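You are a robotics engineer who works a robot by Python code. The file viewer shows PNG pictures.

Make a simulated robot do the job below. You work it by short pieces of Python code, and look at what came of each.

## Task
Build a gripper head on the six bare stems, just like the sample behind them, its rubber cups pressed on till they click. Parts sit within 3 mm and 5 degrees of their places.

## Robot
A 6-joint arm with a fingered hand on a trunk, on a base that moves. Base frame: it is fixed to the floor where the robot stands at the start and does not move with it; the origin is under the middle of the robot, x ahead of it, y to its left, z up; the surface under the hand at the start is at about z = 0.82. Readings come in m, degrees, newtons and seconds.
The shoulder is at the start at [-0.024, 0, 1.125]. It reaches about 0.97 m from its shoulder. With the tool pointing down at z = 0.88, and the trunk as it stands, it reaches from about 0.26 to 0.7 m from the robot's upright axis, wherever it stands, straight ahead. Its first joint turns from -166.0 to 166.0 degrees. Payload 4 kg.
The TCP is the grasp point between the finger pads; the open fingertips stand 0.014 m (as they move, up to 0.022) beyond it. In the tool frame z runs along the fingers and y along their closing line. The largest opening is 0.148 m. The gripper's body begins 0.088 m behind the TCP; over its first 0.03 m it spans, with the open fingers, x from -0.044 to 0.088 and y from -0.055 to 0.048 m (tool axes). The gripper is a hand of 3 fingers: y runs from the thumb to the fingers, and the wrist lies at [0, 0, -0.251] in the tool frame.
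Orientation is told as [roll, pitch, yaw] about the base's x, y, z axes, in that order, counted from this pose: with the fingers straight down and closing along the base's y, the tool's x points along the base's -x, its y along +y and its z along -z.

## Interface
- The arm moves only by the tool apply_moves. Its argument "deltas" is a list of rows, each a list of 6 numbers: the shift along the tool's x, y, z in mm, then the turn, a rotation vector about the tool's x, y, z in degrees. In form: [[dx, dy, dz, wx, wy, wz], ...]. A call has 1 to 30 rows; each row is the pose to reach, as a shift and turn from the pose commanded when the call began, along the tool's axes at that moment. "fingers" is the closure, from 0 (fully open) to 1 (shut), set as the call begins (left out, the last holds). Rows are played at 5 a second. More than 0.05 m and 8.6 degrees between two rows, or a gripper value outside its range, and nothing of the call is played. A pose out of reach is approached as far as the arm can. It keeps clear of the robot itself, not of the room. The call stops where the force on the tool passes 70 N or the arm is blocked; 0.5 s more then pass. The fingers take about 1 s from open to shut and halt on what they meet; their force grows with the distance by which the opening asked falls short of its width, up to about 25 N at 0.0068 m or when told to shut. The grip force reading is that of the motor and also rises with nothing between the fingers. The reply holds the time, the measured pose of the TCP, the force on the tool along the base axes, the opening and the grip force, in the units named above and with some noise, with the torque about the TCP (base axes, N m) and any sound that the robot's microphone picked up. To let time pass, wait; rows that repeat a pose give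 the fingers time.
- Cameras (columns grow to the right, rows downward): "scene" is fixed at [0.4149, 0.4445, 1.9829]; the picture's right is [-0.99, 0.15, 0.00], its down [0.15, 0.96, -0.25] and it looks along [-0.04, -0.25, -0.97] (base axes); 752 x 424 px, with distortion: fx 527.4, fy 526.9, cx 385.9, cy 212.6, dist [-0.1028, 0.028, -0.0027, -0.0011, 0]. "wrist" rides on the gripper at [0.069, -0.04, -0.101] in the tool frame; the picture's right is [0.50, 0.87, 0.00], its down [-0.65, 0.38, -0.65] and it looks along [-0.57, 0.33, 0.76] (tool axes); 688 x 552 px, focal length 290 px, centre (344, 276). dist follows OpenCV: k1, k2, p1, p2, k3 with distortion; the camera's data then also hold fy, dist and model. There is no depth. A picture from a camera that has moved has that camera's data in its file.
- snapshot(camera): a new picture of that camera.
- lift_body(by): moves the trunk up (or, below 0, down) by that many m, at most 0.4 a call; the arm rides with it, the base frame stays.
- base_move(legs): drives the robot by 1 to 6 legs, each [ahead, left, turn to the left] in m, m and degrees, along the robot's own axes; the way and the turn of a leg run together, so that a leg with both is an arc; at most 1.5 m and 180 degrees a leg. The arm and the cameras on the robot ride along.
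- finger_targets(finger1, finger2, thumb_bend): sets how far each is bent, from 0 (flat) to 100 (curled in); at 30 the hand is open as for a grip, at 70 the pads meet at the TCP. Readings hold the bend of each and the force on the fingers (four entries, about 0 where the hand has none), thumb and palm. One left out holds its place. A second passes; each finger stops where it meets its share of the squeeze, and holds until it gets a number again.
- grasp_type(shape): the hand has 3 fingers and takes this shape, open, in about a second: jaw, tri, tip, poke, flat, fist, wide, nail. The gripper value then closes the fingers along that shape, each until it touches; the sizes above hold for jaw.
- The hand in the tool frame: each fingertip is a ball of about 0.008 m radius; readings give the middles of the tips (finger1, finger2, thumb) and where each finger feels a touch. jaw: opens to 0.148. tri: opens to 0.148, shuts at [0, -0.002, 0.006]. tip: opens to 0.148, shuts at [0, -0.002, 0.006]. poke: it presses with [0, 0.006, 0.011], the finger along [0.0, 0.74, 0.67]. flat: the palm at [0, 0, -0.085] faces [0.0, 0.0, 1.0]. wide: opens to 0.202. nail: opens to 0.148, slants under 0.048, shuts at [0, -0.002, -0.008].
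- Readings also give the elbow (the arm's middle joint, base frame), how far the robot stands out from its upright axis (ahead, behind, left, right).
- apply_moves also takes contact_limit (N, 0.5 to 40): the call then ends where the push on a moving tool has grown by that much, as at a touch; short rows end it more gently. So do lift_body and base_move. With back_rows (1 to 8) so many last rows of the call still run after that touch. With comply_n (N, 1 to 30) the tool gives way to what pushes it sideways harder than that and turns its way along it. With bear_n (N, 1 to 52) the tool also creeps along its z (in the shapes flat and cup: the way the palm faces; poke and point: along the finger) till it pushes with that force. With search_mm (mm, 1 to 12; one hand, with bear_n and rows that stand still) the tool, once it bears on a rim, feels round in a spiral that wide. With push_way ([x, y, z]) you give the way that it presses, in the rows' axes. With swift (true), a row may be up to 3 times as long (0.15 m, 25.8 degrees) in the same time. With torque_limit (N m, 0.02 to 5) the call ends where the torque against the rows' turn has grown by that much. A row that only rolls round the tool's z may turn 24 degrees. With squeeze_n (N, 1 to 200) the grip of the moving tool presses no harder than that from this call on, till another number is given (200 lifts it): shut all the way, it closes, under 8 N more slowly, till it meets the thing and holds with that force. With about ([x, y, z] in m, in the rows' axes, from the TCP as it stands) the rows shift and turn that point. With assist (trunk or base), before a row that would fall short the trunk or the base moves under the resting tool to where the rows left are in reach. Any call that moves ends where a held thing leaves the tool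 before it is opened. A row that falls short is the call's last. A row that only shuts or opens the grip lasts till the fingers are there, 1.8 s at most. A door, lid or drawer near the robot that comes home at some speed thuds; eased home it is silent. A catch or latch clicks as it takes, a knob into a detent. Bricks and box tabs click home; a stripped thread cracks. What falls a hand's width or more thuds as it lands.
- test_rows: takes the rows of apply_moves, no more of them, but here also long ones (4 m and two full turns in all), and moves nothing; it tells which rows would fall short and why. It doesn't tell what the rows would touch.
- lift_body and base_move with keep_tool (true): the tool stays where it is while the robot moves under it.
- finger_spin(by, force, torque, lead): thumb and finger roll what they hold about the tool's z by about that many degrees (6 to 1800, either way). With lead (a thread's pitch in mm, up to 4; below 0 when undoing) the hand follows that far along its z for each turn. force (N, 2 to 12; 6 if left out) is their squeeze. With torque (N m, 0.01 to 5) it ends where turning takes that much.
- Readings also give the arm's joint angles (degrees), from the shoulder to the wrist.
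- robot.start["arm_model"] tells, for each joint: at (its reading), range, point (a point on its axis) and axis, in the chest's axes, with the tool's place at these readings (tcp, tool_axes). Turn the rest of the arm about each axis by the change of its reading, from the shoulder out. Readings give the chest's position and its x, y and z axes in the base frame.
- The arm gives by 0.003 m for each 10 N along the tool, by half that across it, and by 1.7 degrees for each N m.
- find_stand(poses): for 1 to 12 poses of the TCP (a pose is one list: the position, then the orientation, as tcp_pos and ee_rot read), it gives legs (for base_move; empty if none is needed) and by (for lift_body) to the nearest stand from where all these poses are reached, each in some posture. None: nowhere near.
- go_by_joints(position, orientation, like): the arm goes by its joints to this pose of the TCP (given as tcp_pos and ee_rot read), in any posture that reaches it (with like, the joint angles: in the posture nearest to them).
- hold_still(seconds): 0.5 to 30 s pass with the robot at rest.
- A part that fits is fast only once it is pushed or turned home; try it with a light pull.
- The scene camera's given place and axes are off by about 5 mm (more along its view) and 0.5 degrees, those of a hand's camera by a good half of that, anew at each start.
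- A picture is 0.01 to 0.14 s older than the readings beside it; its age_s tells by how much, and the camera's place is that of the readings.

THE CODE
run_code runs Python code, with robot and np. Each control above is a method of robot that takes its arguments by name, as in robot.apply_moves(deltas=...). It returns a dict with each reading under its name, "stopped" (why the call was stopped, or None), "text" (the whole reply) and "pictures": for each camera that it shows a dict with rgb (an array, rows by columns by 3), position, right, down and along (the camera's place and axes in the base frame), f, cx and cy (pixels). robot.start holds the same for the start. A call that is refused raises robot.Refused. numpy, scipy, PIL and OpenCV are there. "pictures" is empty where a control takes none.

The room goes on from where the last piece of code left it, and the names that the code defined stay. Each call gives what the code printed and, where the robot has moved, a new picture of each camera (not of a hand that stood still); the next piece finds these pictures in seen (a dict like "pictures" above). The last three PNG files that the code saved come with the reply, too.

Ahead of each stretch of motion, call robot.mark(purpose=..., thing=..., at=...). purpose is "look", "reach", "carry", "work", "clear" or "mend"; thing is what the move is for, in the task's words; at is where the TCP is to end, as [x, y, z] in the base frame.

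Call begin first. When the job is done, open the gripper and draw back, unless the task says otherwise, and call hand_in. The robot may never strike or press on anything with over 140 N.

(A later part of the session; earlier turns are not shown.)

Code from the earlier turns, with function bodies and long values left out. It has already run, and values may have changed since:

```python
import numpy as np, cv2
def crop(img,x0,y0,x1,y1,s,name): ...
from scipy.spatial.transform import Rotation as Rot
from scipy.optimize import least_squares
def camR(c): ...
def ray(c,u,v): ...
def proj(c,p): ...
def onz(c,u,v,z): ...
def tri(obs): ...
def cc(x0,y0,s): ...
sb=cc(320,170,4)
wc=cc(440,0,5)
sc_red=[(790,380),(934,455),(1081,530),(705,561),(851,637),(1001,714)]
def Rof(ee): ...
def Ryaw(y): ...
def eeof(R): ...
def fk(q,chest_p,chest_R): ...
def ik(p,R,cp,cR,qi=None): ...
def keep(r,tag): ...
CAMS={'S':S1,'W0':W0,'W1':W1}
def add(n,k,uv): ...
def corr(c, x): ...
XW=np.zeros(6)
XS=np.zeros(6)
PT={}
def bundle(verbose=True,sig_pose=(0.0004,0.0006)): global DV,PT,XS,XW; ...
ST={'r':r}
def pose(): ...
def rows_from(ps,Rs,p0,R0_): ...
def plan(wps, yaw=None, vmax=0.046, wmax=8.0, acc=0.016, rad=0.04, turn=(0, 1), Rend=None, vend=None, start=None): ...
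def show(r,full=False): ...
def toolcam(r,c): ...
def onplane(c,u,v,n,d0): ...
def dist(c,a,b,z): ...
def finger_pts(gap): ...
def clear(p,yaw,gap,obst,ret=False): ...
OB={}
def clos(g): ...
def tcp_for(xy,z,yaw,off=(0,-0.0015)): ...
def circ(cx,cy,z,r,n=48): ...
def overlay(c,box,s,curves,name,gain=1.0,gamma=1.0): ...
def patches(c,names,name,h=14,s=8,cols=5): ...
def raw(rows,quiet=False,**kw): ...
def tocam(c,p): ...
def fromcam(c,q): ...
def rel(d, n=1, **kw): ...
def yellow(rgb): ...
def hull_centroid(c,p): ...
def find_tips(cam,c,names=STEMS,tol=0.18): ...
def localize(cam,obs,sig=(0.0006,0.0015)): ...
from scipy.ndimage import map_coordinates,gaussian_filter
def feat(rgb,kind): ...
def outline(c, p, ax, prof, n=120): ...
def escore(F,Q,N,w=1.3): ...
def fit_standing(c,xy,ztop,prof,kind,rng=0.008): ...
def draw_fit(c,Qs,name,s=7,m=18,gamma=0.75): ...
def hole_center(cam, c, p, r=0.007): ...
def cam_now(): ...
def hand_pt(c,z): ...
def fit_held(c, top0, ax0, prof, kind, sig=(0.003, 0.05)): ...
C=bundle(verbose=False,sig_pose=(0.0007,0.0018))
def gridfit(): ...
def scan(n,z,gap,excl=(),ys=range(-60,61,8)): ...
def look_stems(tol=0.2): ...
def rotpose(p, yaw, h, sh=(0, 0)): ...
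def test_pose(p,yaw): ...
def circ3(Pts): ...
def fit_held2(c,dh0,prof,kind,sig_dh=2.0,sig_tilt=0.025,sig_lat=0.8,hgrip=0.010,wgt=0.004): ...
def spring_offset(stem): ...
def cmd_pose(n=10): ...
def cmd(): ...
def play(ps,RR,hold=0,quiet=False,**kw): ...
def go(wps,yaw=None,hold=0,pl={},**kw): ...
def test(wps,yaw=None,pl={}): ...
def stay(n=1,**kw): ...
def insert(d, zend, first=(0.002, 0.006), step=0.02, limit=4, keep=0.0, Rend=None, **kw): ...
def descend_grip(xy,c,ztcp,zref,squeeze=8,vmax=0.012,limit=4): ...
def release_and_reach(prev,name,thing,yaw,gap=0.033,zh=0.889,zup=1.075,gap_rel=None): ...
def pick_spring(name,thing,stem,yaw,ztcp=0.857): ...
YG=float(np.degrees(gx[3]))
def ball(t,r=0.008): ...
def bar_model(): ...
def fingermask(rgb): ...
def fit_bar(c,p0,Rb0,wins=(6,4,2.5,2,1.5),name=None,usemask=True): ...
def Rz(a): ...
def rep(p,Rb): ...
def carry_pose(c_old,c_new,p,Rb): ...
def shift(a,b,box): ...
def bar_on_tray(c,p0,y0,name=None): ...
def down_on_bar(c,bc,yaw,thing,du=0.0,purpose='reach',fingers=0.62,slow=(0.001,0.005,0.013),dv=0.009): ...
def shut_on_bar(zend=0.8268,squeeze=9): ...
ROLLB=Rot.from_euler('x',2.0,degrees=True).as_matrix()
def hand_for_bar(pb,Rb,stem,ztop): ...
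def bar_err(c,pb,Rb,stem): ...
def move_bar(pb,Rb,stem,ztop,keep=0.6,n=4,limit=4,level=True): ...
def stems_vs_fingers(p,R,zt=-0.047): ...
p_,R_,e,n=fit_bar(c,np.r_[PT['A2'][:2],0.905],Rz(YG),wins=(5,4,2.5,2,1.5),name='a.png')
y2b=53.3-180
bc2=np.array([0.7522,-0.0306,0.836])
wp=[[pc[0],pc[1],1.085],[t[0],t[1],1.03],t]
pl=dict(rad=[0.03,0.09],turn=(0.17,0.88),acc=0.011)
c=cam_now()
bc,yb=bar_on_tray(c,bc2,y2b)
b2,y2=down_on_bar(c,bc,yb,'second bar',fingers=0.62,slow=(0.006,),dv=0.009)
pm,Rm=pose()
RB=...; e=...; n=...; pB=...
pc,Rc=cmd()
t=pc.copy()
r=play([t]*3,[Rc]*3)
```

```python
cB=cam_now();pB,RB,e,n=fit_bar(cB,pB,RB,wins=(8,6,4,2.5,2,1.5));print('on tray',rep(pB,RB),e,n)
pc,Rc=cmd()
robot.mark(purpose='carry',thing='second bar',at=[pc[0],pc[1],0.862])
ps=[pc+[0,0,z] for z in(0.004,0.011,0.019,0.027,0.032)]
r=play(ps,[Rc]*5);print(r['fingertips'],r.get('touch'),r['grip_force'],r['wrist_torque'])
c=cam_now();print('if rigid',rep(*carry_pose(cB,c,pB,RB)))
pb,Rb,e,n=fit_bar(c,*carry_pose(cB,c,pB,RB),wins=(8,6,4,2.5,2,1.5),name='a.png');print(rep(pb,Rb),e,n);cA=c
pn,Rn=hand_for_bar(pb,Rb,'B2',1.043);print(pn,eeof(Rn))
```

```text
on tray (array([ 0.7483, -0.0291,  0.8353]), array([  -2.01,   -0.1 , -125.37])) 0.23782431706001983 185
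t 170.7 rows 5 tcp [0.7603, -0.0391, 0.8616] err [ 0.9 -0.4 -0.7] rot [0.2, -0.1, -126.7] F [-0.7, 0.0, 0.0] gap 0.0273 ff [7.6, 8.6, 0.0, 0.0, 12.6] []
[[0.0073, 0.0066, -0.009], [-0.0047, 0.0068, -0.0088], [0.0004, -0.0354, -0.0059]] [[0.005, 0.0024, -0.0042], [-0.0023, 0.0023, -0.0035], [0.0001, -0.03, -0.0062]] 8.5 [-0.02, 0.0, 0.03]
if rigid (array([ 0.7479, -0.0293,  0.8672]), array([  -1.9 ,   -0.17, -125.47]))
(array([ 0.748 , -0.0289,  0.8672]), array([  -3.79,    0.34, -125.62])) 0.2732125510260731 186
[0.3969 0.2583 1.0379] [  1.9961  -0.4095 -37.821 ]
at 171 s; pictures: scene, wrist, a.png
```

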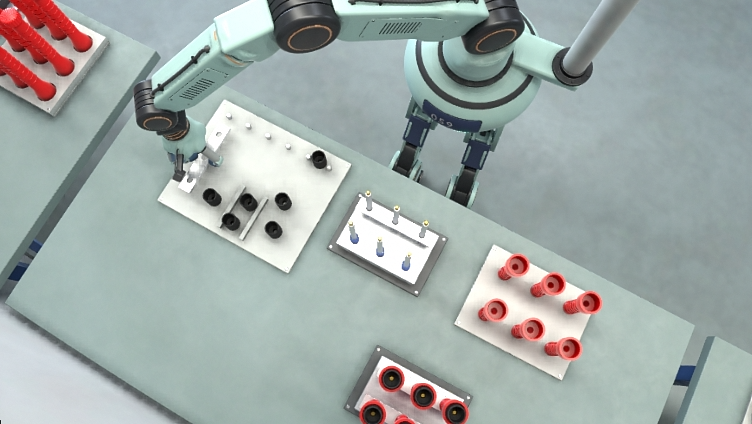

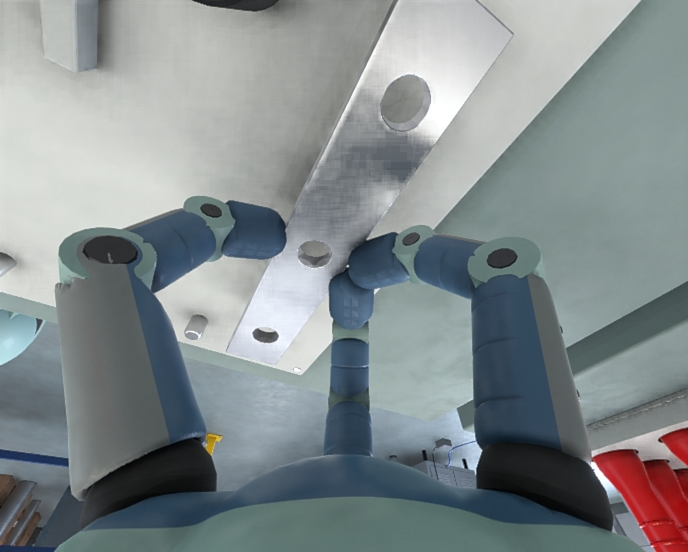

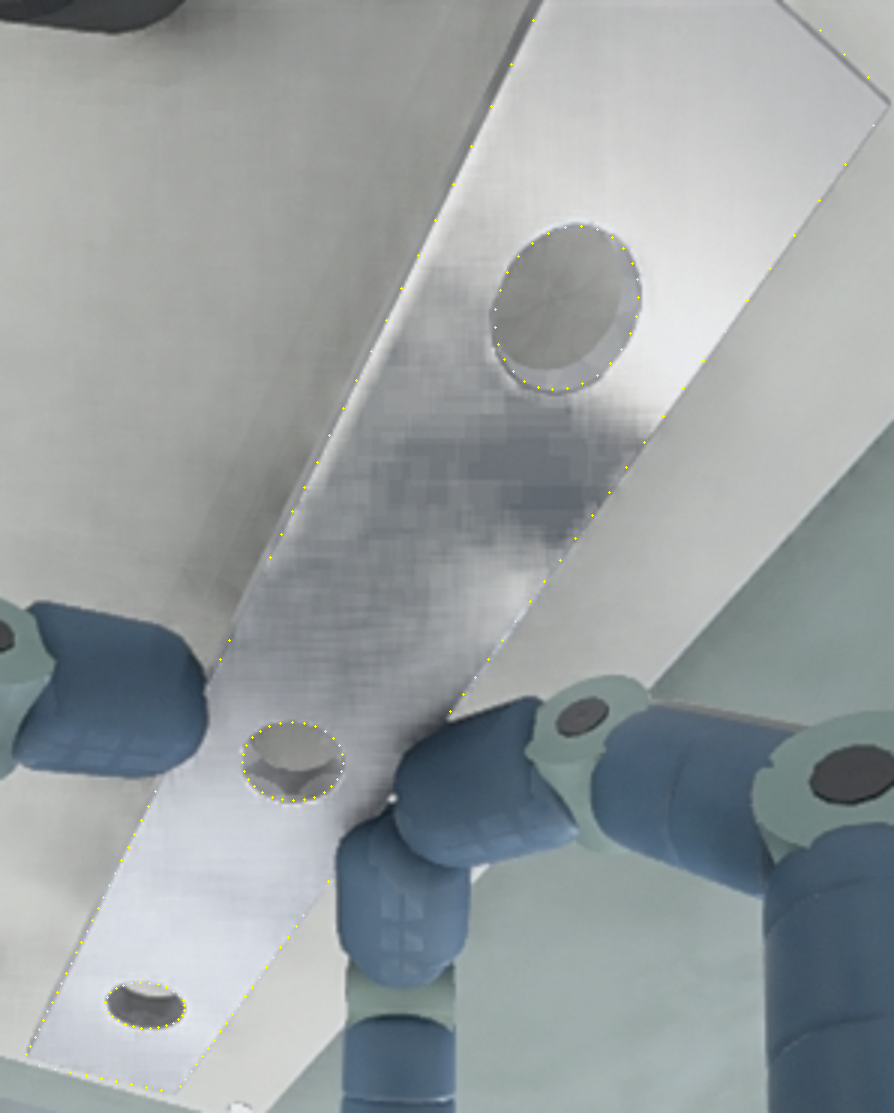

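```python
BROLL=-3.0
def hand_for_bar(pb,Rb,stem,ztop):
    pm,Rm=pose();Rbt=Rz(YG)@Rot.from_euler('x',BROLL,degrees=True).as_matrix();Rr=Rbt@(Rb@ROLLB).T;Rn=Rr@Rm
    pn=np.r_[PT[stem][:2],ztop]-Rbt@[0,0,-0.004]-[0,0,0.004]-Rr@(pb-pm);return pn,Rn
pn,Rn=hand_for_bar(pb,Rb,'B2',1.040);print(pn,eeof(Rn));yn=float(eeof(Rn)[2])
pc,Rc=cmd()
wp=[[pc[0],pc[1],1.065],[pn[0],pn[1],1.07],pn];pl=dict(rad=[0.12,0.025],turn=(0.1,0.8),acc=0.008,vmax=0.04,wmax=6.5,Rend=Rn)
if test(wp,yn,pl):
    robot.mark(purpose='carry',thing='second bar',at=list(pn))
    r=go(wp,yn,pl=pl);print(r['fingertips'],r.get('touch'))
c=look_stems();p_,R_=carry_pose(cA,c,pb,Rb);print('if rigid',rep(p_,R_))
pb2,Rb2,e,n=fit_bar(c,p_,R_,wins=(8,6,4,2.5,2,1.5),name='a.png');print(rep(pb2,Rb2),e,n);bar_err(c,pb2,Rb2,'B2');cA=c
```

```text
[0.3969 0.2582 1.0341] [ -1.0035  -0.466  -37.7981]
23 every row is in reach
t 175.7 rows 23 tcp [0.3965, 0.2563, 1.0339] err [-0.4 -1.9 -0.2] rot [-1.1, -0.5, -37.9] F [0.2, 0.0, -1.3] gap 0.0273 ff [6.7, 8.1, 0.0, 0.1, 13.2] []
[[0.0089, 0.0064, -0.0092], [-0.0049, 0.0059, -0.0072], [-0.0002, -0.0343, -0.0061]] [[0.006, 0.0002, -0.003], [-0.003, 0.0004, -0.0026], [-0.0008, -0.0301, -0.0062]]
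tips {'A2': array([-0.1, -0.3]), 'B3': array([0.1, 0.5])} cam corr [-2.  -0.7 -1. ]
if rigid (array([0.3862, 0.2478, 1.0394]), array([ -5.17,  -0.03, -36.54]))
(array([0.3858, 0.2474, 1.0392]), array([ -6.26,  -1.72, -36.  ])) 0.25392591221302174 180
hole-stem (U,V,z) mm [[-1.1, -0.3, 12.9], [-1.1, 0.5, 14.8], [-1.1, 1.3, 16.7]]
at 176 s; pictures: scene, wrist, a.png
```

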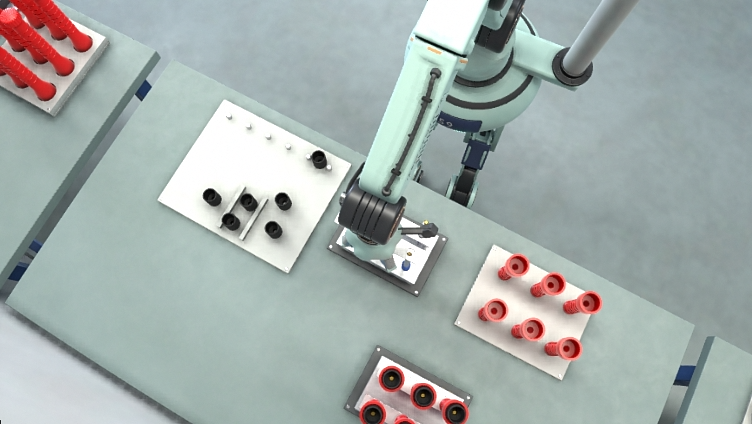

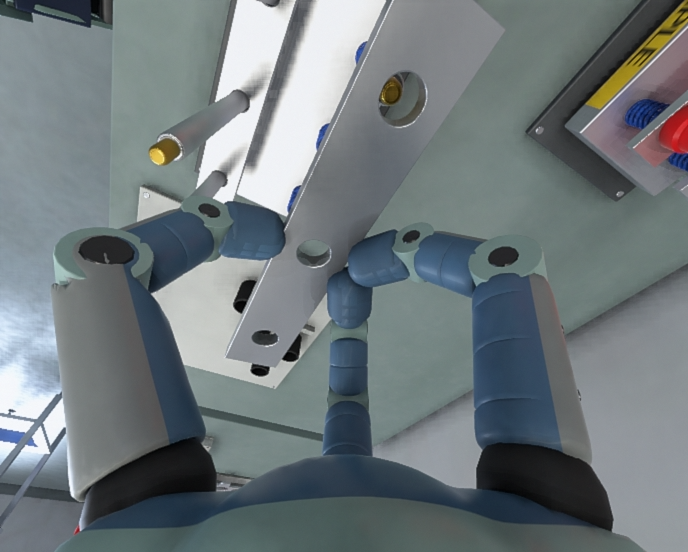

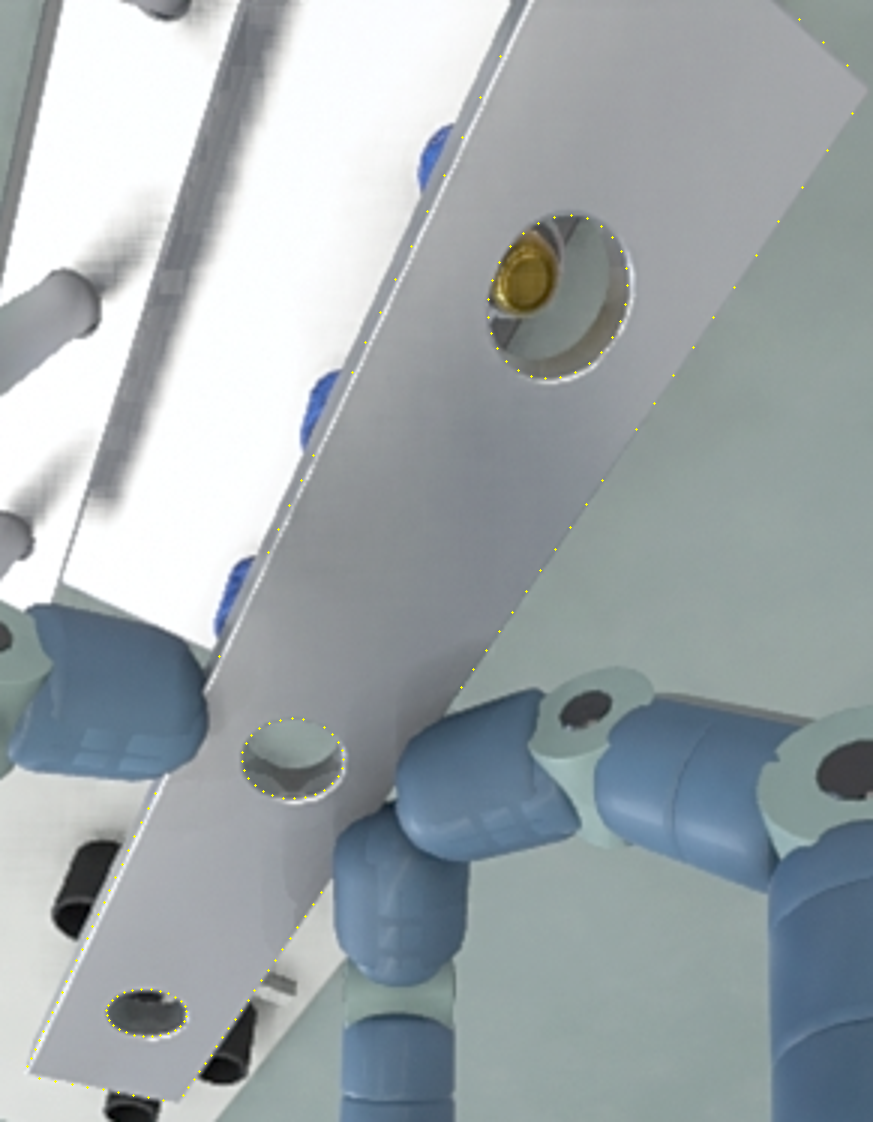

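```python
r=move_bar(pb2,Rb2,'B2',1.0215,n=3)
c=look_stems();p_,R_=carry_pose(cA,c,pb2,Rb2)
pb2,Rb2,e,n=fit_bar(c,p_,R_,wins=(4,2.5,2,1.5));print(rep(pb2,Rb2),e,n);eh=bar_err(c,pb2,Rb2,'B2');cA=c
overlay(c,(230,60,470,370),4,[(circ(*PT[k],0.0036),'red') for k in('B1','B2','B3')],'a.png')
pm,Rm=pose();stems_vs_fingers(np.r_[pm[:2],0.96],Rm)
print('A2 rel hand axis, by camera',Rm.T@(PT['A2']-hand_pt(c,PT['A2'][2])))
```

```text
t 176.9 rows 3 tcp [0.3969, 0.2568, 1.0172] err [-0.5  0.5  0.7] rot [0.2, 1.2, -38.7] F [0.9, 0.3, -0.8] gap 0.0273 ff [6.6, 8.1, 0.0, 0.1, 13.1] []
tips {'A2': array([ 0.2, -0.1]), 'B2': array([-0.7,  7.6]), 'B3': array([ 0.1, -0.1])} cam corr [-0.5 -0.2 -0.5]
(array([0.3863, 0.2464, 1.022 ]), array([ -4.54,  -0.13, -37.01])) 0.26344360645735493 181
hole-stem (U,V,z) mm [[-0.3, 0.4, -2.5], [-0.3, 0.1, -2.4], [-0.3, -0.2, -2.3]]
A1 tip z_tool -62 
A2 tip z_tool -61  th r=82 lat=-0
A3 tip z_tool -59 
B1 tip z_tool -62 
B2 tip z_tool -60 
B3 tip z_tool -59 
A2 rel hand axis, by camera [-0.0024 -0.0832 -0.0003]
at 177 s; pictures: scene, wrist, a.png
```

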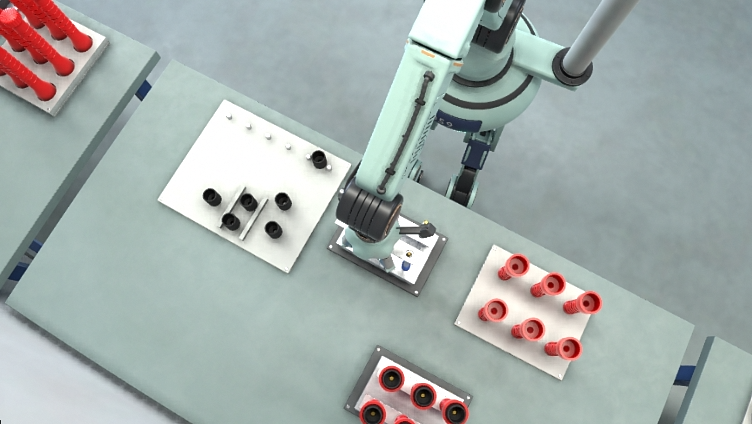

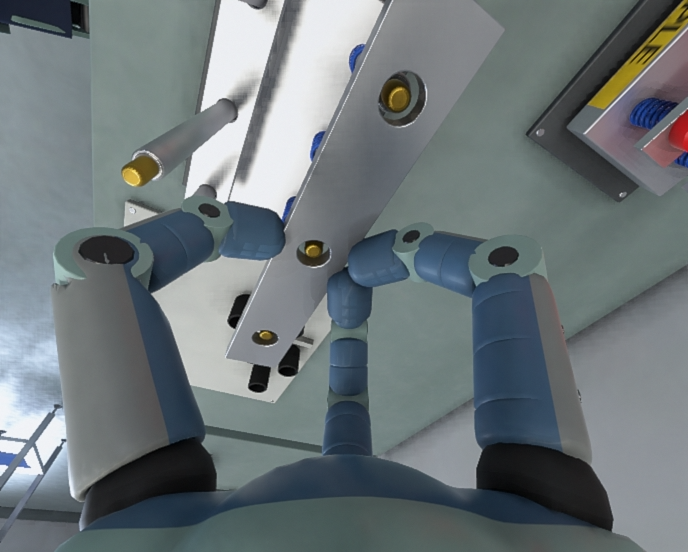

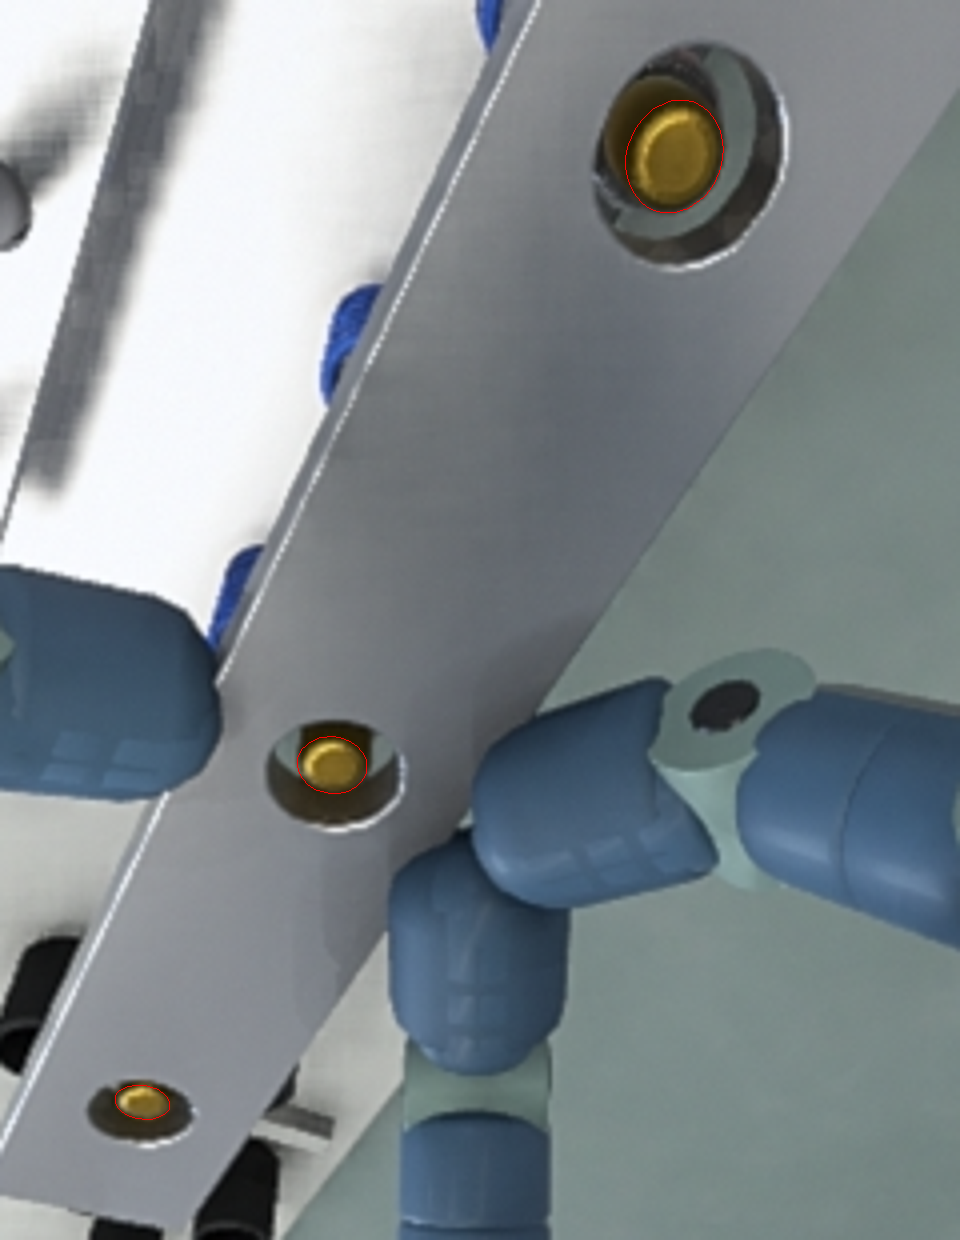

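```python
pc,Rc=cmd()
robot.mark(purpose='carry',thing='second bar',at=[pc[0],pc[1],0.977])
r=insert([0.0002,-0.0002],0.977,first=(0.002,0.006),step=0.012,keep=0.7,Rend=Rc)
print(r['fingertips'],r.get('touch'))
```

```text
t 179.2 rows 5 tcp [0.397, 0.2566, 0.976] err [-0.5  0.4 -1. ] rot [0.2, 1.2, -38.7] F [0.7, 0.3, -1.3] gap 0.0275 ff [6.7, 8.2, 0.0, 0.0, 13.3] []
[[0.0089, 0.0064, -0.0092], [-0.0049, 0.0059, -0.0072], [-0.0002, -0.0343, -0.0061]] [[0.0059, 0.0001, -0.0032], [-0.0036, -0.0003, -0.0022], [0.0003, -0.03, -0.0073]]
at 179 s; pictures: scene, wrist
```

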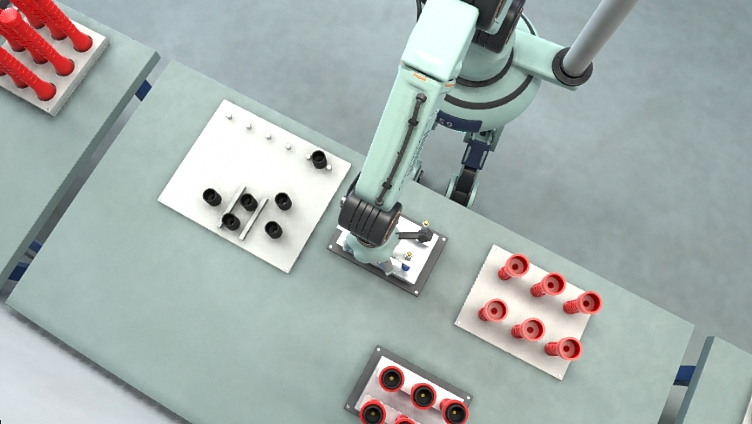

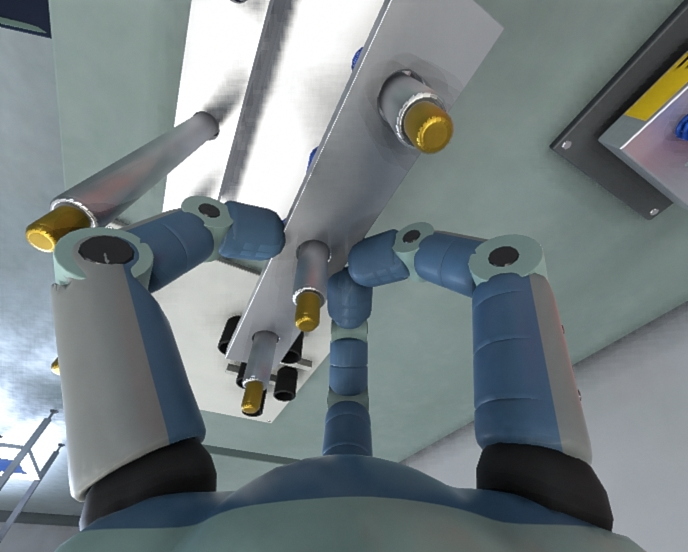

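```python
pc,Rc=cmd()
robot.mark(purpose='clear',thing='second bar',at=[pc[0],pc[1],1.05])
r=stay(2,fingers=0.63)
c=cam_now();p_,R_,e,n=fit_bar(c,np.r_[PT['B2'][:2],0.909],Rz(YG),wins=(5,4,2.5,2,1.5));print('bar 2 seated?',rep(p_,R_),e,n)
CS=corr(robot.snapshot(camera='scene')['pictures']['scene'],XS)
RED={}
for nm,a in zip(['rA1','rA2','rA3','rB1','rB2','rB3'],sc_red): RED[nm]=onz(CS,*sb(*a),0.955);print(nm,RED[nm])
c12=corr(CAMS['W12'],XW)
crop(c12['rgb'],490,100,688,230,6,'a.png')
print(proj(c12,RED['rB1']),proj(c12,RED['rB1']*[1,1,0]+[0,0,0.828]))
```

```text
t 180.5 rows 2 tcp [0.397, 0.2567, 0.9764] err [-0.5  0.5 -0.6] rot [0.1, 1.2, -38.7] F [-0.3, -0.4, 0.8] gap 0.0554 ff [0.0, 0.1, 0.0, 0.0, 0.1] ['mean force: [0.06, 0.2, -0.06]']
bar 2 seated? (array([0.3859, 0.2458, 0.9101]), array([  2.06,   0.82, -36.34])) 0.25486623178562573 142
rA1 [0.1233 0.3247 0.955 ]
rA2 [0.0596 0.3722 0.955 ]
rA3 [-0.0055  0.4199  0.955 ]
rB1 [0.182  0.4054 0.955 ]
rB2 [0.1186 0.4522 0.955 ]
rB3 [0.0533 0.4999 0.955 ]
[606.1998 184.8613] [523.7206 136.4149]
at 181 s; pictures: scene, wrist, a.png
```

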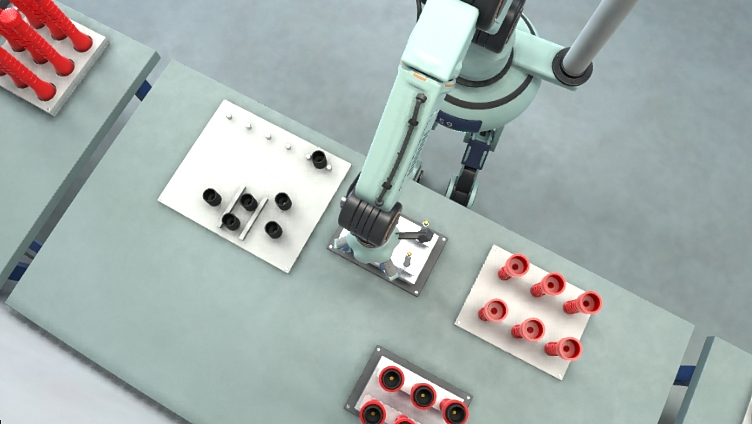

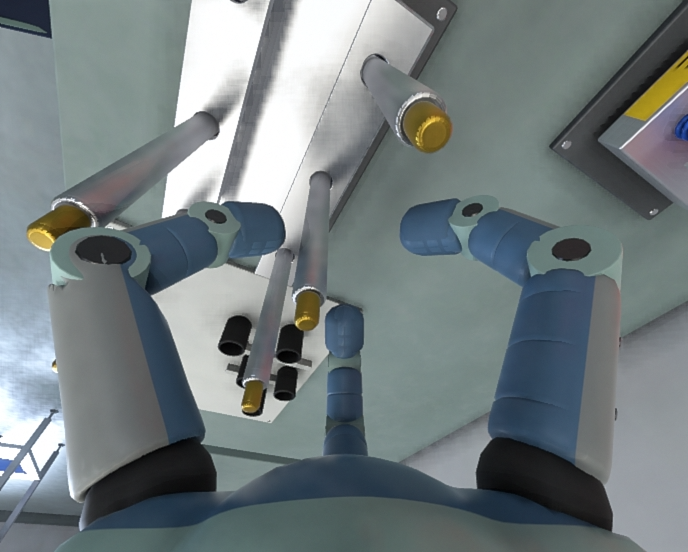

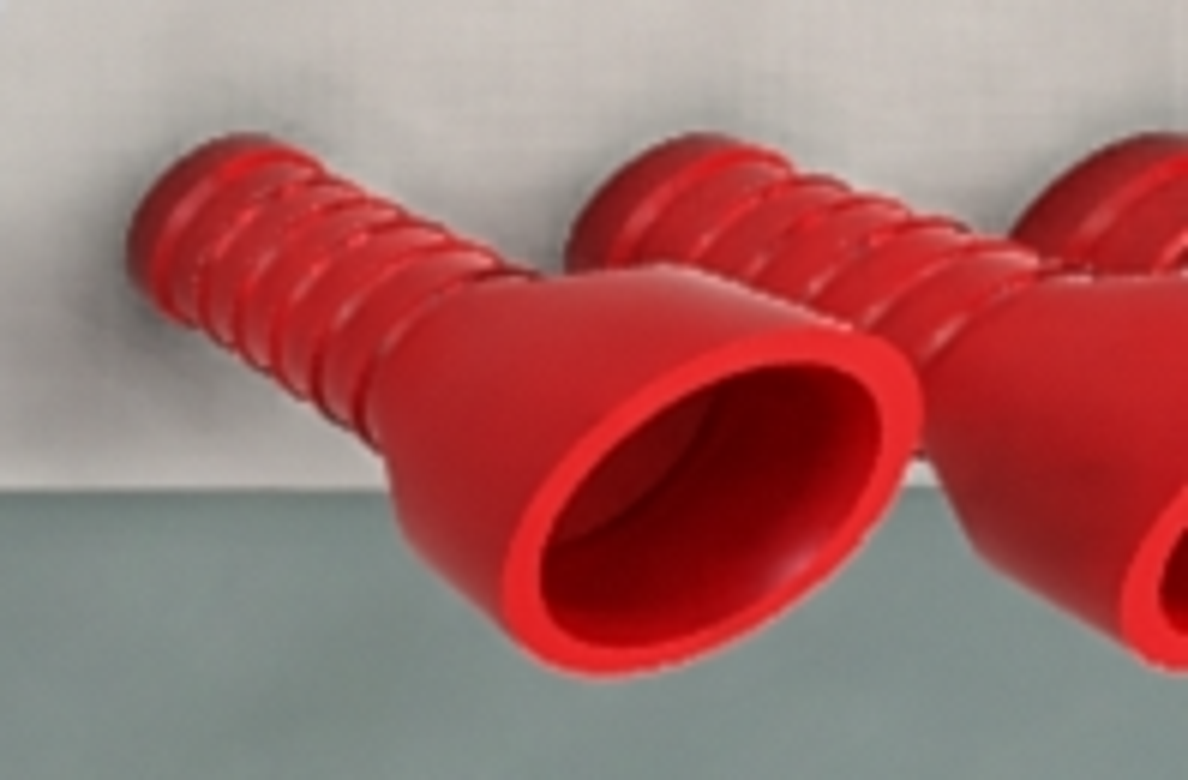

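```python
f12=cc(490,100,6)
cam=CAMS['W12'];c12,_=localize(cam,{n:v[0] for n,v in find_tips(cam,corr(cam,XW)).items() if n!='_bad'})
rim_o=[(503,600),(540,480),(620,400),(720,345),(810,326),(890,348),(922,410),(890,510),(800,598),(700,657),(600,680),(530,660)]
rim_i=[(540,580),(580,485),(660,415),(790,362),(860,385),(882,430),(840,525),(750,600),(620,647),(560,630)]
w0o=[wc(*a) for a in[(565,85),(625,160),(590,268),(470,352),(400,310),(392,255),(430,160),(500,103)]]
def f(x):
    res=[np.linalg.norm(onz(c12,*f12(*a),x[2])[:2]-x[:2])-x[3] for a in rim_o]+[np.linalg.norm(onz(c12,*f12(*a),x[2])[:2]-x[:2])-x[4] for a in rim_i]
    res+=[np.linalg.norm(onz(C['W0'],*a,x[2])[:2]-x[:2])-x[3] for a in w0o]
    res+=list((onz(CS,*sb(705,561),x[2])[:2]-x[:2]))
    res+=[np.linalg.norm(onz(c12,*f12(*a),0.828)[:2]-x[:2])-x[5] for a in[(127,250),(150,180),(200,143),(250,132)]]
    return np.array(res)*1000
s=least_squares(f,[0.182,0.405,0.955,0.024,0.019,0.014],x_scale=1e-3);print(s.x,s.fun.std());x=s.x
prof=[(0,x[3]),(0.022,x[3]),(0.05,0.014),(x[2]-0.828-0.008,x[5]),(x[2]-0.828,x[5])]
overlay(c12,(490,100,688,230),6,[(circ(x[0],x[1],x[2]-h,r_),'yellow') for h,r_ in prof]+[(circ(x[0],x[1],x[2]-0.025,x[4]),'cyan'),(circ(x[0],x[1],x[2],x[4]),'cyan')],'a.png')
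overlay(C['W0'],(470,5,580,85),10,[(circ(x[0],x[1],x[2]-h,r_),'yellow') for h,r_ in prof]+[(circ(x[0],x[1],x[2]-0.025,x[4]),'cyan'),(circ(x[0],x[1],x[2]-0.025,0.007),'cyan')],'b.png',gamma=0.6)
```

```text
[0.1818 0.4057 0.9556 0.0226 0.018  0.0139] 0.3956140179502105
at 181 s; pictures: a.png, b.png
```

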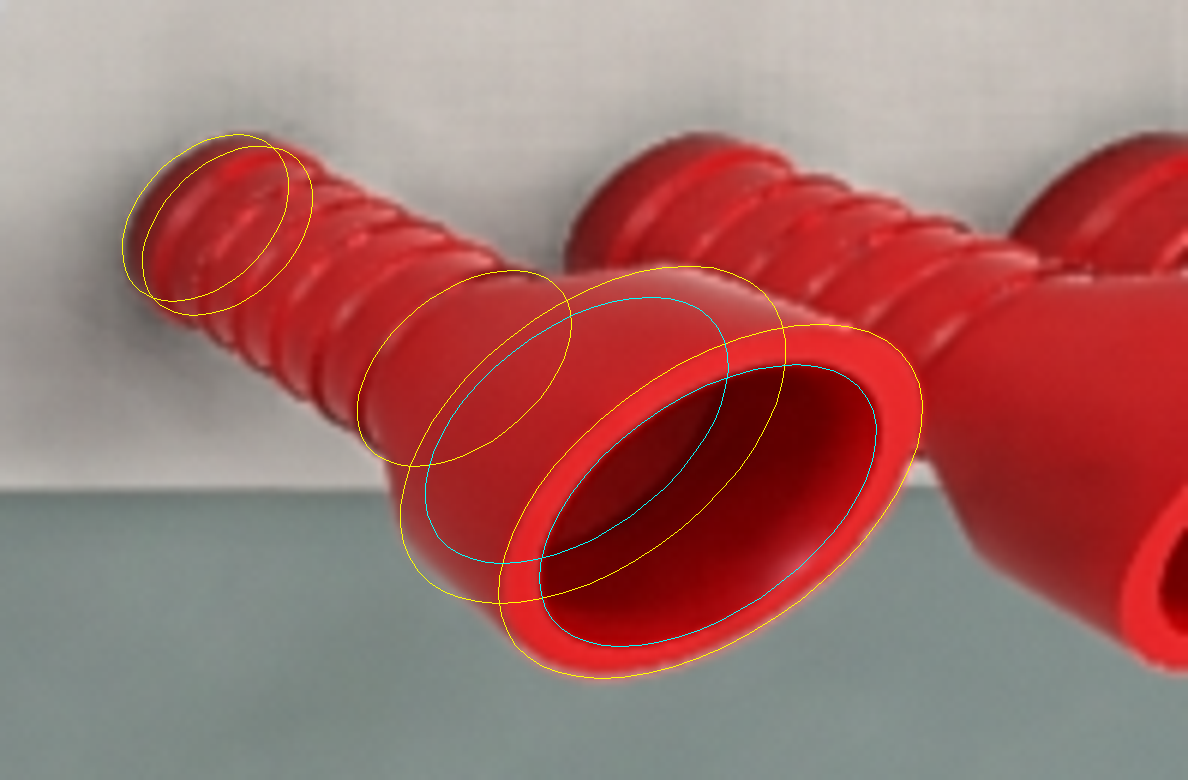

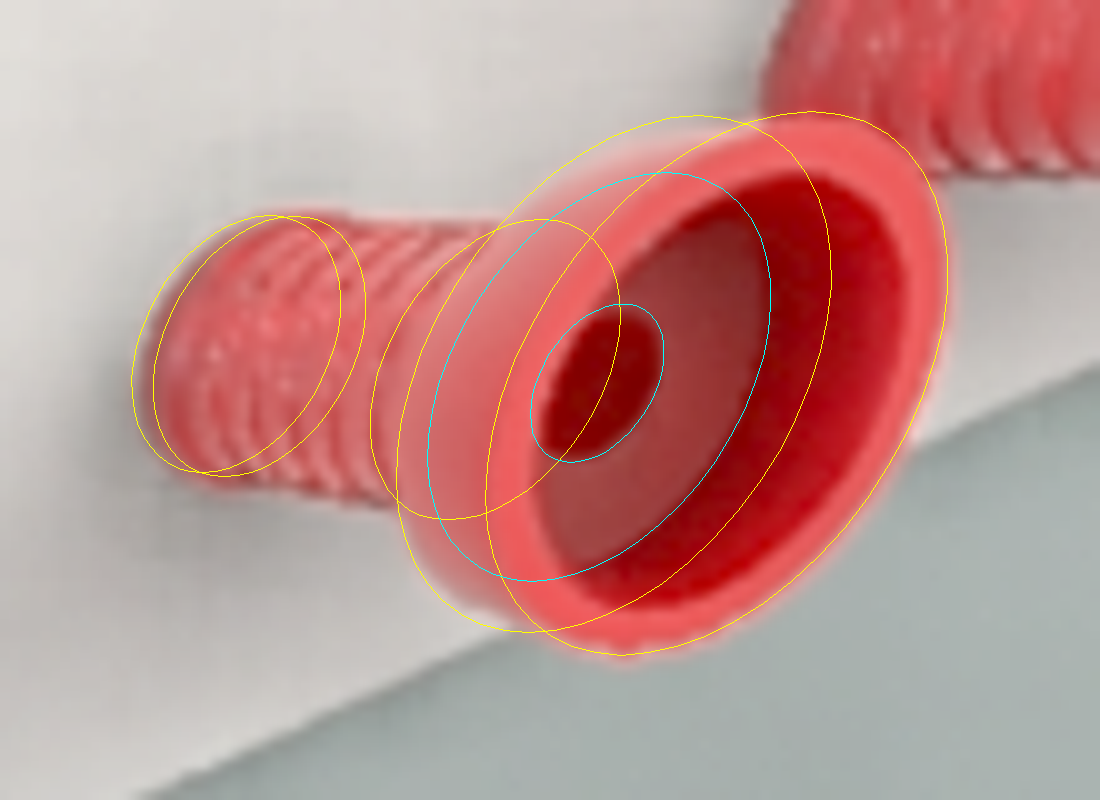

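```python
ZR=0.9556;RL=0.1276;RO=0.0227;RI=0.0181;RB_=0.0139
for k in RED: OB[k]=[RED[k][0],RED[k][1],RO,ZR]
pc,Rc=cmd();t=np.r_[RED['rB1'][:2],1.0]
wp=[[pc[0],pc[1],1.085],[t[0],t[1],1.07],t];pl=dict(rad=[0.03,0.06],turn=(0.22,0.9),acc=0.011)
if test(wp,8.3,pl):
    robot.mark(purpose='reach',thing='first red sleeve',at=list(t))
    r=go(wp,8.3,pl=pl)
    r=robot.grasp_type(shape='jaw');ST['r']=r
def ring_basis(ax):
    e1=np.cross(ax,[0,1,0.]);e1/=np.linalg.norm(e1);return e1,np.cross(ax,e1)
def sleeve_pts(c,top,ax):
    e1,e2=ring_basis(ax);v=c['position']-top;v-=ax*(v@ax);v/=np.linalg.norm(v);w=np.cross(ax,v);out=[]
    for h,r_,a0,a1,n in((0,RI,-180,180,48),(0,RO,75,285,30),(RL,RB_,-70,70,24)):
        for a in np.radians(np.linspace(a0,a1,n)):
            out.append((h,r_*np.cos(a),r_*np.sin(a),-np.sin(a),np.cos(a)))
    return np.array(out),v,w
def fit_sleeve(c,top0,ax0,wins=(10,7,4,2.5,1.5),fixed=False,name=None):
    A=gaussian_filter(c['rgb'].astype(float),(0.6,0.6,0));FM=fingermask(c['rgb'])&False;x=np.zeros(5)
    M,v,w=sleeve_pts(c,top0,ax0)
    def geo(x):
        top=top0+(v*x[0]+w*x[1]+ax0*x[2])/1000;b=top0+ax0*(RL+x[2]/1000)+(v*x[3]+w*x[4])/1000;return top,(b-top)/np.linalg.norm(b-top)
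    def pts(x,tan=0):
        top,ax=geo(x);vv=v-ax*(ax@v);vv/=np.linalg.norm(vv);ww=np.cross(ax,vv)
        return top+np.outer(M[:,0],ax)+np.outer(M[:,1]+tan*M[:,3],vv)+np.outer(M[:,2]+tan*M[:,4],ww)
    inner=np.hypot(M[:,1],M[:,2])<0.0185;inner&=M[:,0]==0
    RED_=np.clip(((A[...,0]-A[...,1])/(A[...,0]+A[...,1]+20)),0,0.5)*2*255
    for wd in wins:
        uv=proj(c,pts(x));t=proj(c,pts(x,1e-4))-uv;t/=np.linalg.norm(t,axis=1)[:,None];N=np.stack([t[:,1],-t[:,0]],1)
        top,ax=geo(x);cen=proj(c,top+np.outer(M[:,0],ax));N*=np.sign(((uv-cen)*N).sum(1))[:,None]   # outward
        s=np.arange(-wd-0.75,wd+0.76,0.25);X=uv[:,None]+N[:,None]*s[None,:,None]
        Ir=map_coordinates(A[...,0],[X[...,1],X[...,0]],order=1,mode='nearest');Is=map_coordinates(RED_,[X[...,1],X[...,0]],order=1,mode='nearest')
        g=np.where(inner[:,None],Ir[:,6:]-Ir[:,:-6],Is[:,:-6]-Is[:,6:])*np.exp(-0.5*(s[3:-3]/(1.5*wd))**2)
        off=s[3:-3][g.argmax(1)];ok=g.max(1)>np.where(inner,12,35);tgt=uv+N*off[:,None]
        def f(x):
            pri=[x[2]/0.3,(x[3]-x[0])/1.0,(x[4]-x[1])/1.0] if fixed else [x[2]/4,(x[3]-x[0])/15,(x[4]-x[1])/15]
            return np.r_[((proj(c,pts(x)[ok])-tgt[ok])*N[ok]).sum(1)/0.6,pri]
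        sol=least_squares(f,x,loss='cauchy' if wd<5 else 'soft_l1');x=sol.x
    if name: draw_fit(c,[proj(c,pts(x)[ok])],name,s=4,m=14)
    return (*geo(x),np.median(np.abs(sol.fun))*0.6,(int((ok&inner).sum()),int((ok&~inner&(M[:,0]==0)).sum()),int((ok&(M[:,0]>0)).sum())))
DN=np.array([0,0,-1.])
c=cam_now();top,ax_,e,n=fit_sleeve(c,np.r_[RED['rB1'][:2],ZR],DN,name='a.png');print(top,ax_,e,n)
```

```text
13 every row is in reach
t 183.5 rows 13 tcp [0.1823, 0.4063, 0.9984] err [ 0.3  0.9 -1.6] rot [-0.2, 0.0, 8.1] F [1.1, -0.3, 0.2] gap 0.0554 ff [0.1, 0.1, 0.0, 0.1, 0.0] []
[0.1831 0.408  0.9539] [ 0.0072  0.0056 -1.    ] 0.2537704074066224 (48, 30, 24)
at 184 s; pictures: scene, wrist, a.png
```

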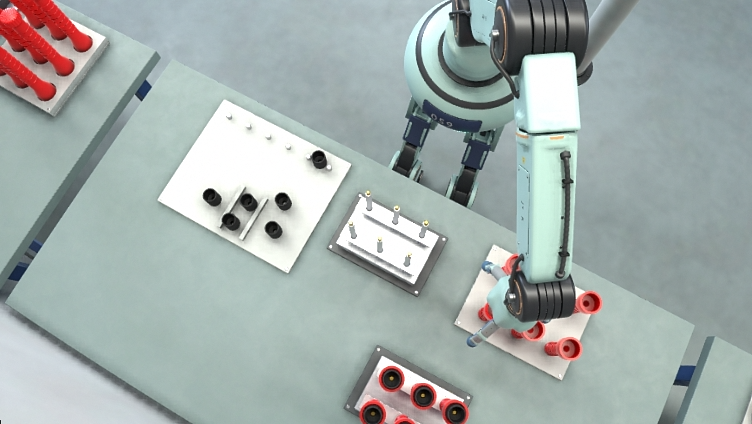

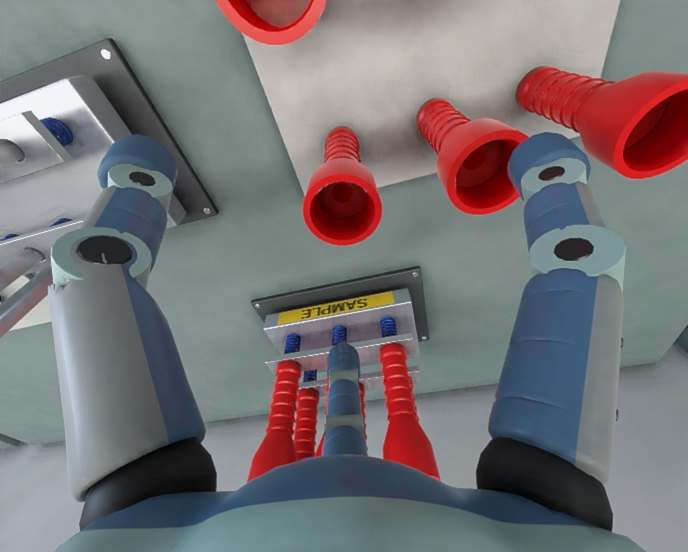

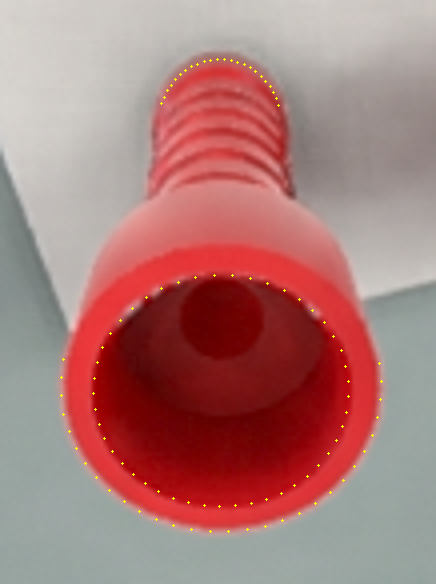

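```python
RO=0.0225;RI=0.0179;RB_=0.0133
top,ax_,e,n=fit_sleeve(c,np.r_[RED['rB1'][:2],ZR],DN);print(top,ax_,e,n)
top,ax_,e,n=fit_sleeve(c,np.r_[RED['rB1'][:2],ZR],DN,fixed=True);print(top,ax_,e,n)
def descend_to(xy,c,zref,ztcp,fingers=None,slow=(),step=0.012,limit=4):
    pm,Rm=pose();pc,Rc=cmd();hp=hand_pt(c,zref);t=pm[:2]+(xy-hp[:2])
    zs=[pc[2]-s for s in slow] if slow else [pc[2]-0.005];zs+=list(np.linspace(zs[-1],ztcp,int(np.ceil((zs[-1]-ztcp)/step))+1)[1:])
    m=3 if slow else 2
    ps=[np.r_[pc[:2]+(t-pc[:2])*min(1,(i+1)/m),z] for i,z in enumerate(zs)]
    kw={} if fingers is None else dict(fingers=fingers)
    return play(ps,[Ryaw(ST['yaw'])]*len(ps),contact_limit=limit,**kw)
robot.mark(purpose='reach',thing='first red sleeve',at=[top[0],top[1],0.949])
r=descend_to(top[:2],c,ZR,0.949,fingers=clos(0.061),slow=(0.001,0.005,0.013))
c=cam_now();top,ax_,e,n=fit_sleeve(c,top,DN,name='a.png');print(top,ax_,e,n,'off hand axis',np.round((top-hand_pt(c,top[2]))*1000,1));print(r['fingertips'])
cS0=c;topS0=top
```

```text
[0.1825 0.4075 0.9554] [ 0.0058  0.0049 -1.    ] 0.2571184963419926 (48, 30, 24)
[0.1824 0.4074 0.9555] [ 0.006   0.0046 -1.    ] 0.2541490073525361 (48, 30, 24)
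t 187.1 rows 7 tcp [0.1842, 0.408, 0.9471] err [ 0.6  2.2 -1.9] rot [-0.2, 0.0, 8.1] F [-0.5, -1.4, -0.1] gap 0.0624 ff [0.0, 0.1, 0.0, 0.1, 0.1] []
[0.1815 0.4061 0.9547] [ 0.0097  0.0086 -0.9999] 0.30606391670246447 (45, 30, 24) off hand axis [-1.3 -0.8  0. ]
[[0.0342, 0.0197, 0.0066], [-0.0334, 0.02, 0.0068], [-0.0001, -0.0388, 0.0061]]
at 187 s; pictures: scene, wrist, a.png
```

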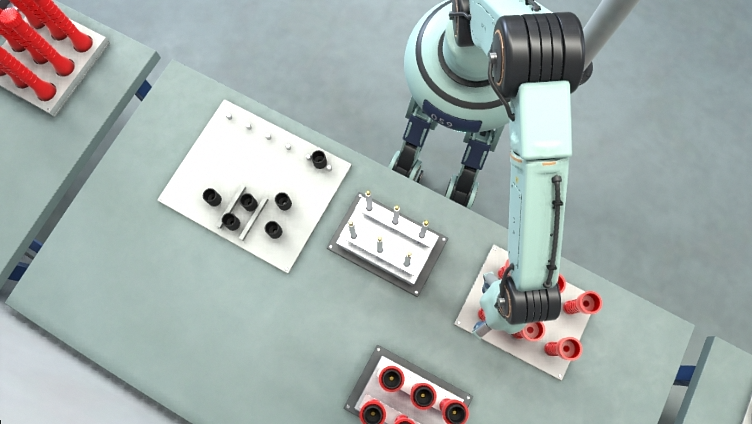

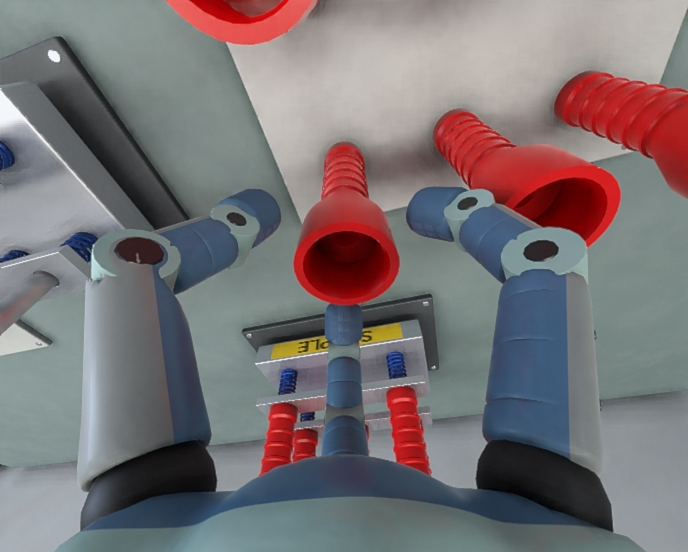

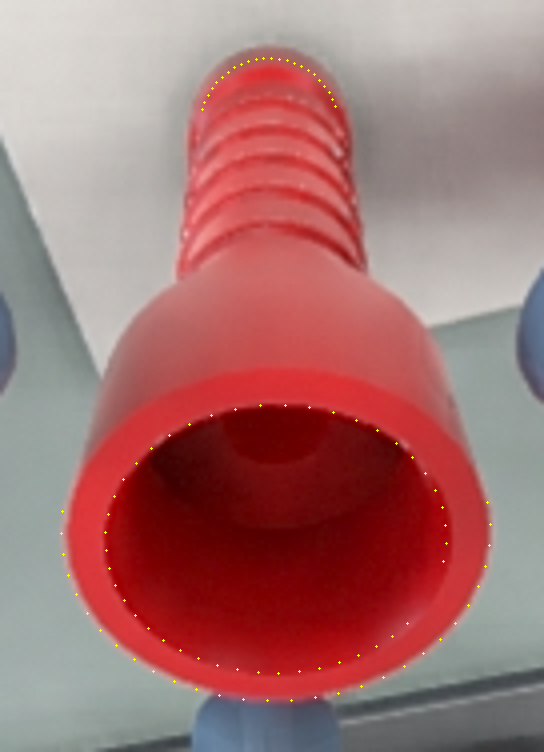

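```python
import inspect
def fit_sleeve(c,top0,ax0,wins=(10,7,4,2.5,1.5),fixed=False,name=None):
    A=gaussian_filter(c['rgb'].astype(float),(0.6,0.6,0));x=np.zeros(5)
    M,v,w=sleeve_pts(c,top0,ax0)
    def geo(x):
        top=top0+(v*x[0]+w*x[1]+ax0*x[2])/1000;b=top0+ax0*(RL+x[2]/1000)+(v*x[3]+w*x[4])/1000;return top,(b-top)/np.linalg.norm(b-top)
    def pts(x,tan=0):
        top,ax=geo(x);vv=v-ax*(ax@v);vv/=np.linalg.norm(vv);ww=np.cross(ax,vv)
        return top+np.outer(M[:,0],ax)+np.outer(M[:,1]+tan*M[:,3],vv)+np.outer(M[:,2]+tan*M[:,4],ww)
    inner=(np.hypot(M[:,1],M[:,2])<0.0185)&(M[:,0]==0);foot=M[:,0]>0
    ratio=(A[...,0]-A[...,1])/(A[...,0]+A[...,1]+20)
    RED1=np.clip(ratio,0,0.5)*2*255;RED2=np.clip(ratio-0.04,0,0.2)*5*255
    LUM=A.mean(2)
    for wd in wins:
        uv=proj(c,pts(x));t=proj(c,pts(x,1e-4))-uv;t/=np.linalg.norm(t,axis=1)[:,None];N=np.stack([t[:,1],-t[:,0]],1)
        top,ax=geo(x);cen=proj(c,top+np.outer(M[:,0],ax));N*=np.sign(((uv-cen)*N).sum(1))[:,None]
        s=np.arange(-wd-0.75,wd+0.76,0.25);X=uv[:,None]+N[:,None]*s[None,:,None]
        def smp(F): I=map_coordinates(F,[X[...,1],X[...,0]],order=1,mode='nearest');return I[:,6:]-I[:,:-6]
        g=np.where(inner[:,None],smp(LUM)*2,np.where(foot[:,None],-smp(RED2),-smp(RED1)))*np.exp(-0.5*(s[3:-3]/(1.5*wd))**2)
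        off=s[3:-3][g.argmax(1)];ok=g.max(1)>np.where(inner,12,35);tgt=uv+N*off[:,None]
        def f(x):
            pri=[x[2]/0.3,(x[3]-x[0])/1.0,(x[4]-x[1])/1.0] if fixed else [x[2]/4,(x[3]-x[0])/15,(x[4]-x[1])/15]
            return np.r_[((proj(c,pts(x)[ok])-tgt[ok])*N[ok]).sum(1)/0.6,pri]
        sol=least_squares(f,x,loss='cauchy' if wd<5 else 'soft_l1');x=sol.x
    if name: draw_fit(c,[proj(c,pts(x)[ok])],name,s=3,m=12)
    return (*geo(x),round(float(np.median(np.abs(sol.fun))*0.6),2),(int((ok&inner).sum()),int((ok&~inner&~foot).sum()),int((ok&foot).sum())))
for RB_ in(0.0133,0.0139,0.0145):
    top,ax_,e,n=fit_sleeve(cS0,topS0,DN,name='a.png');print(RB_,top,ax_,e,n)
RB_=0.0139
```

```text
0.0133 [0.181  0.4058 0.9555] [ 0.0004 -0.0003 -1.    ] 0.34 (48, 30, 24)
0.0139 [0.1812 0.4059 0.9552] [ 0.0033  0.0029 -1.    ] 0.31 (48, 30, 24)
0.0145 [0.1813 0.406  0.955 ] [ 0.0071  0.0052 -1.    ] 0.27 (48, 30, 24)
at 187 s; pictures: a.png
```

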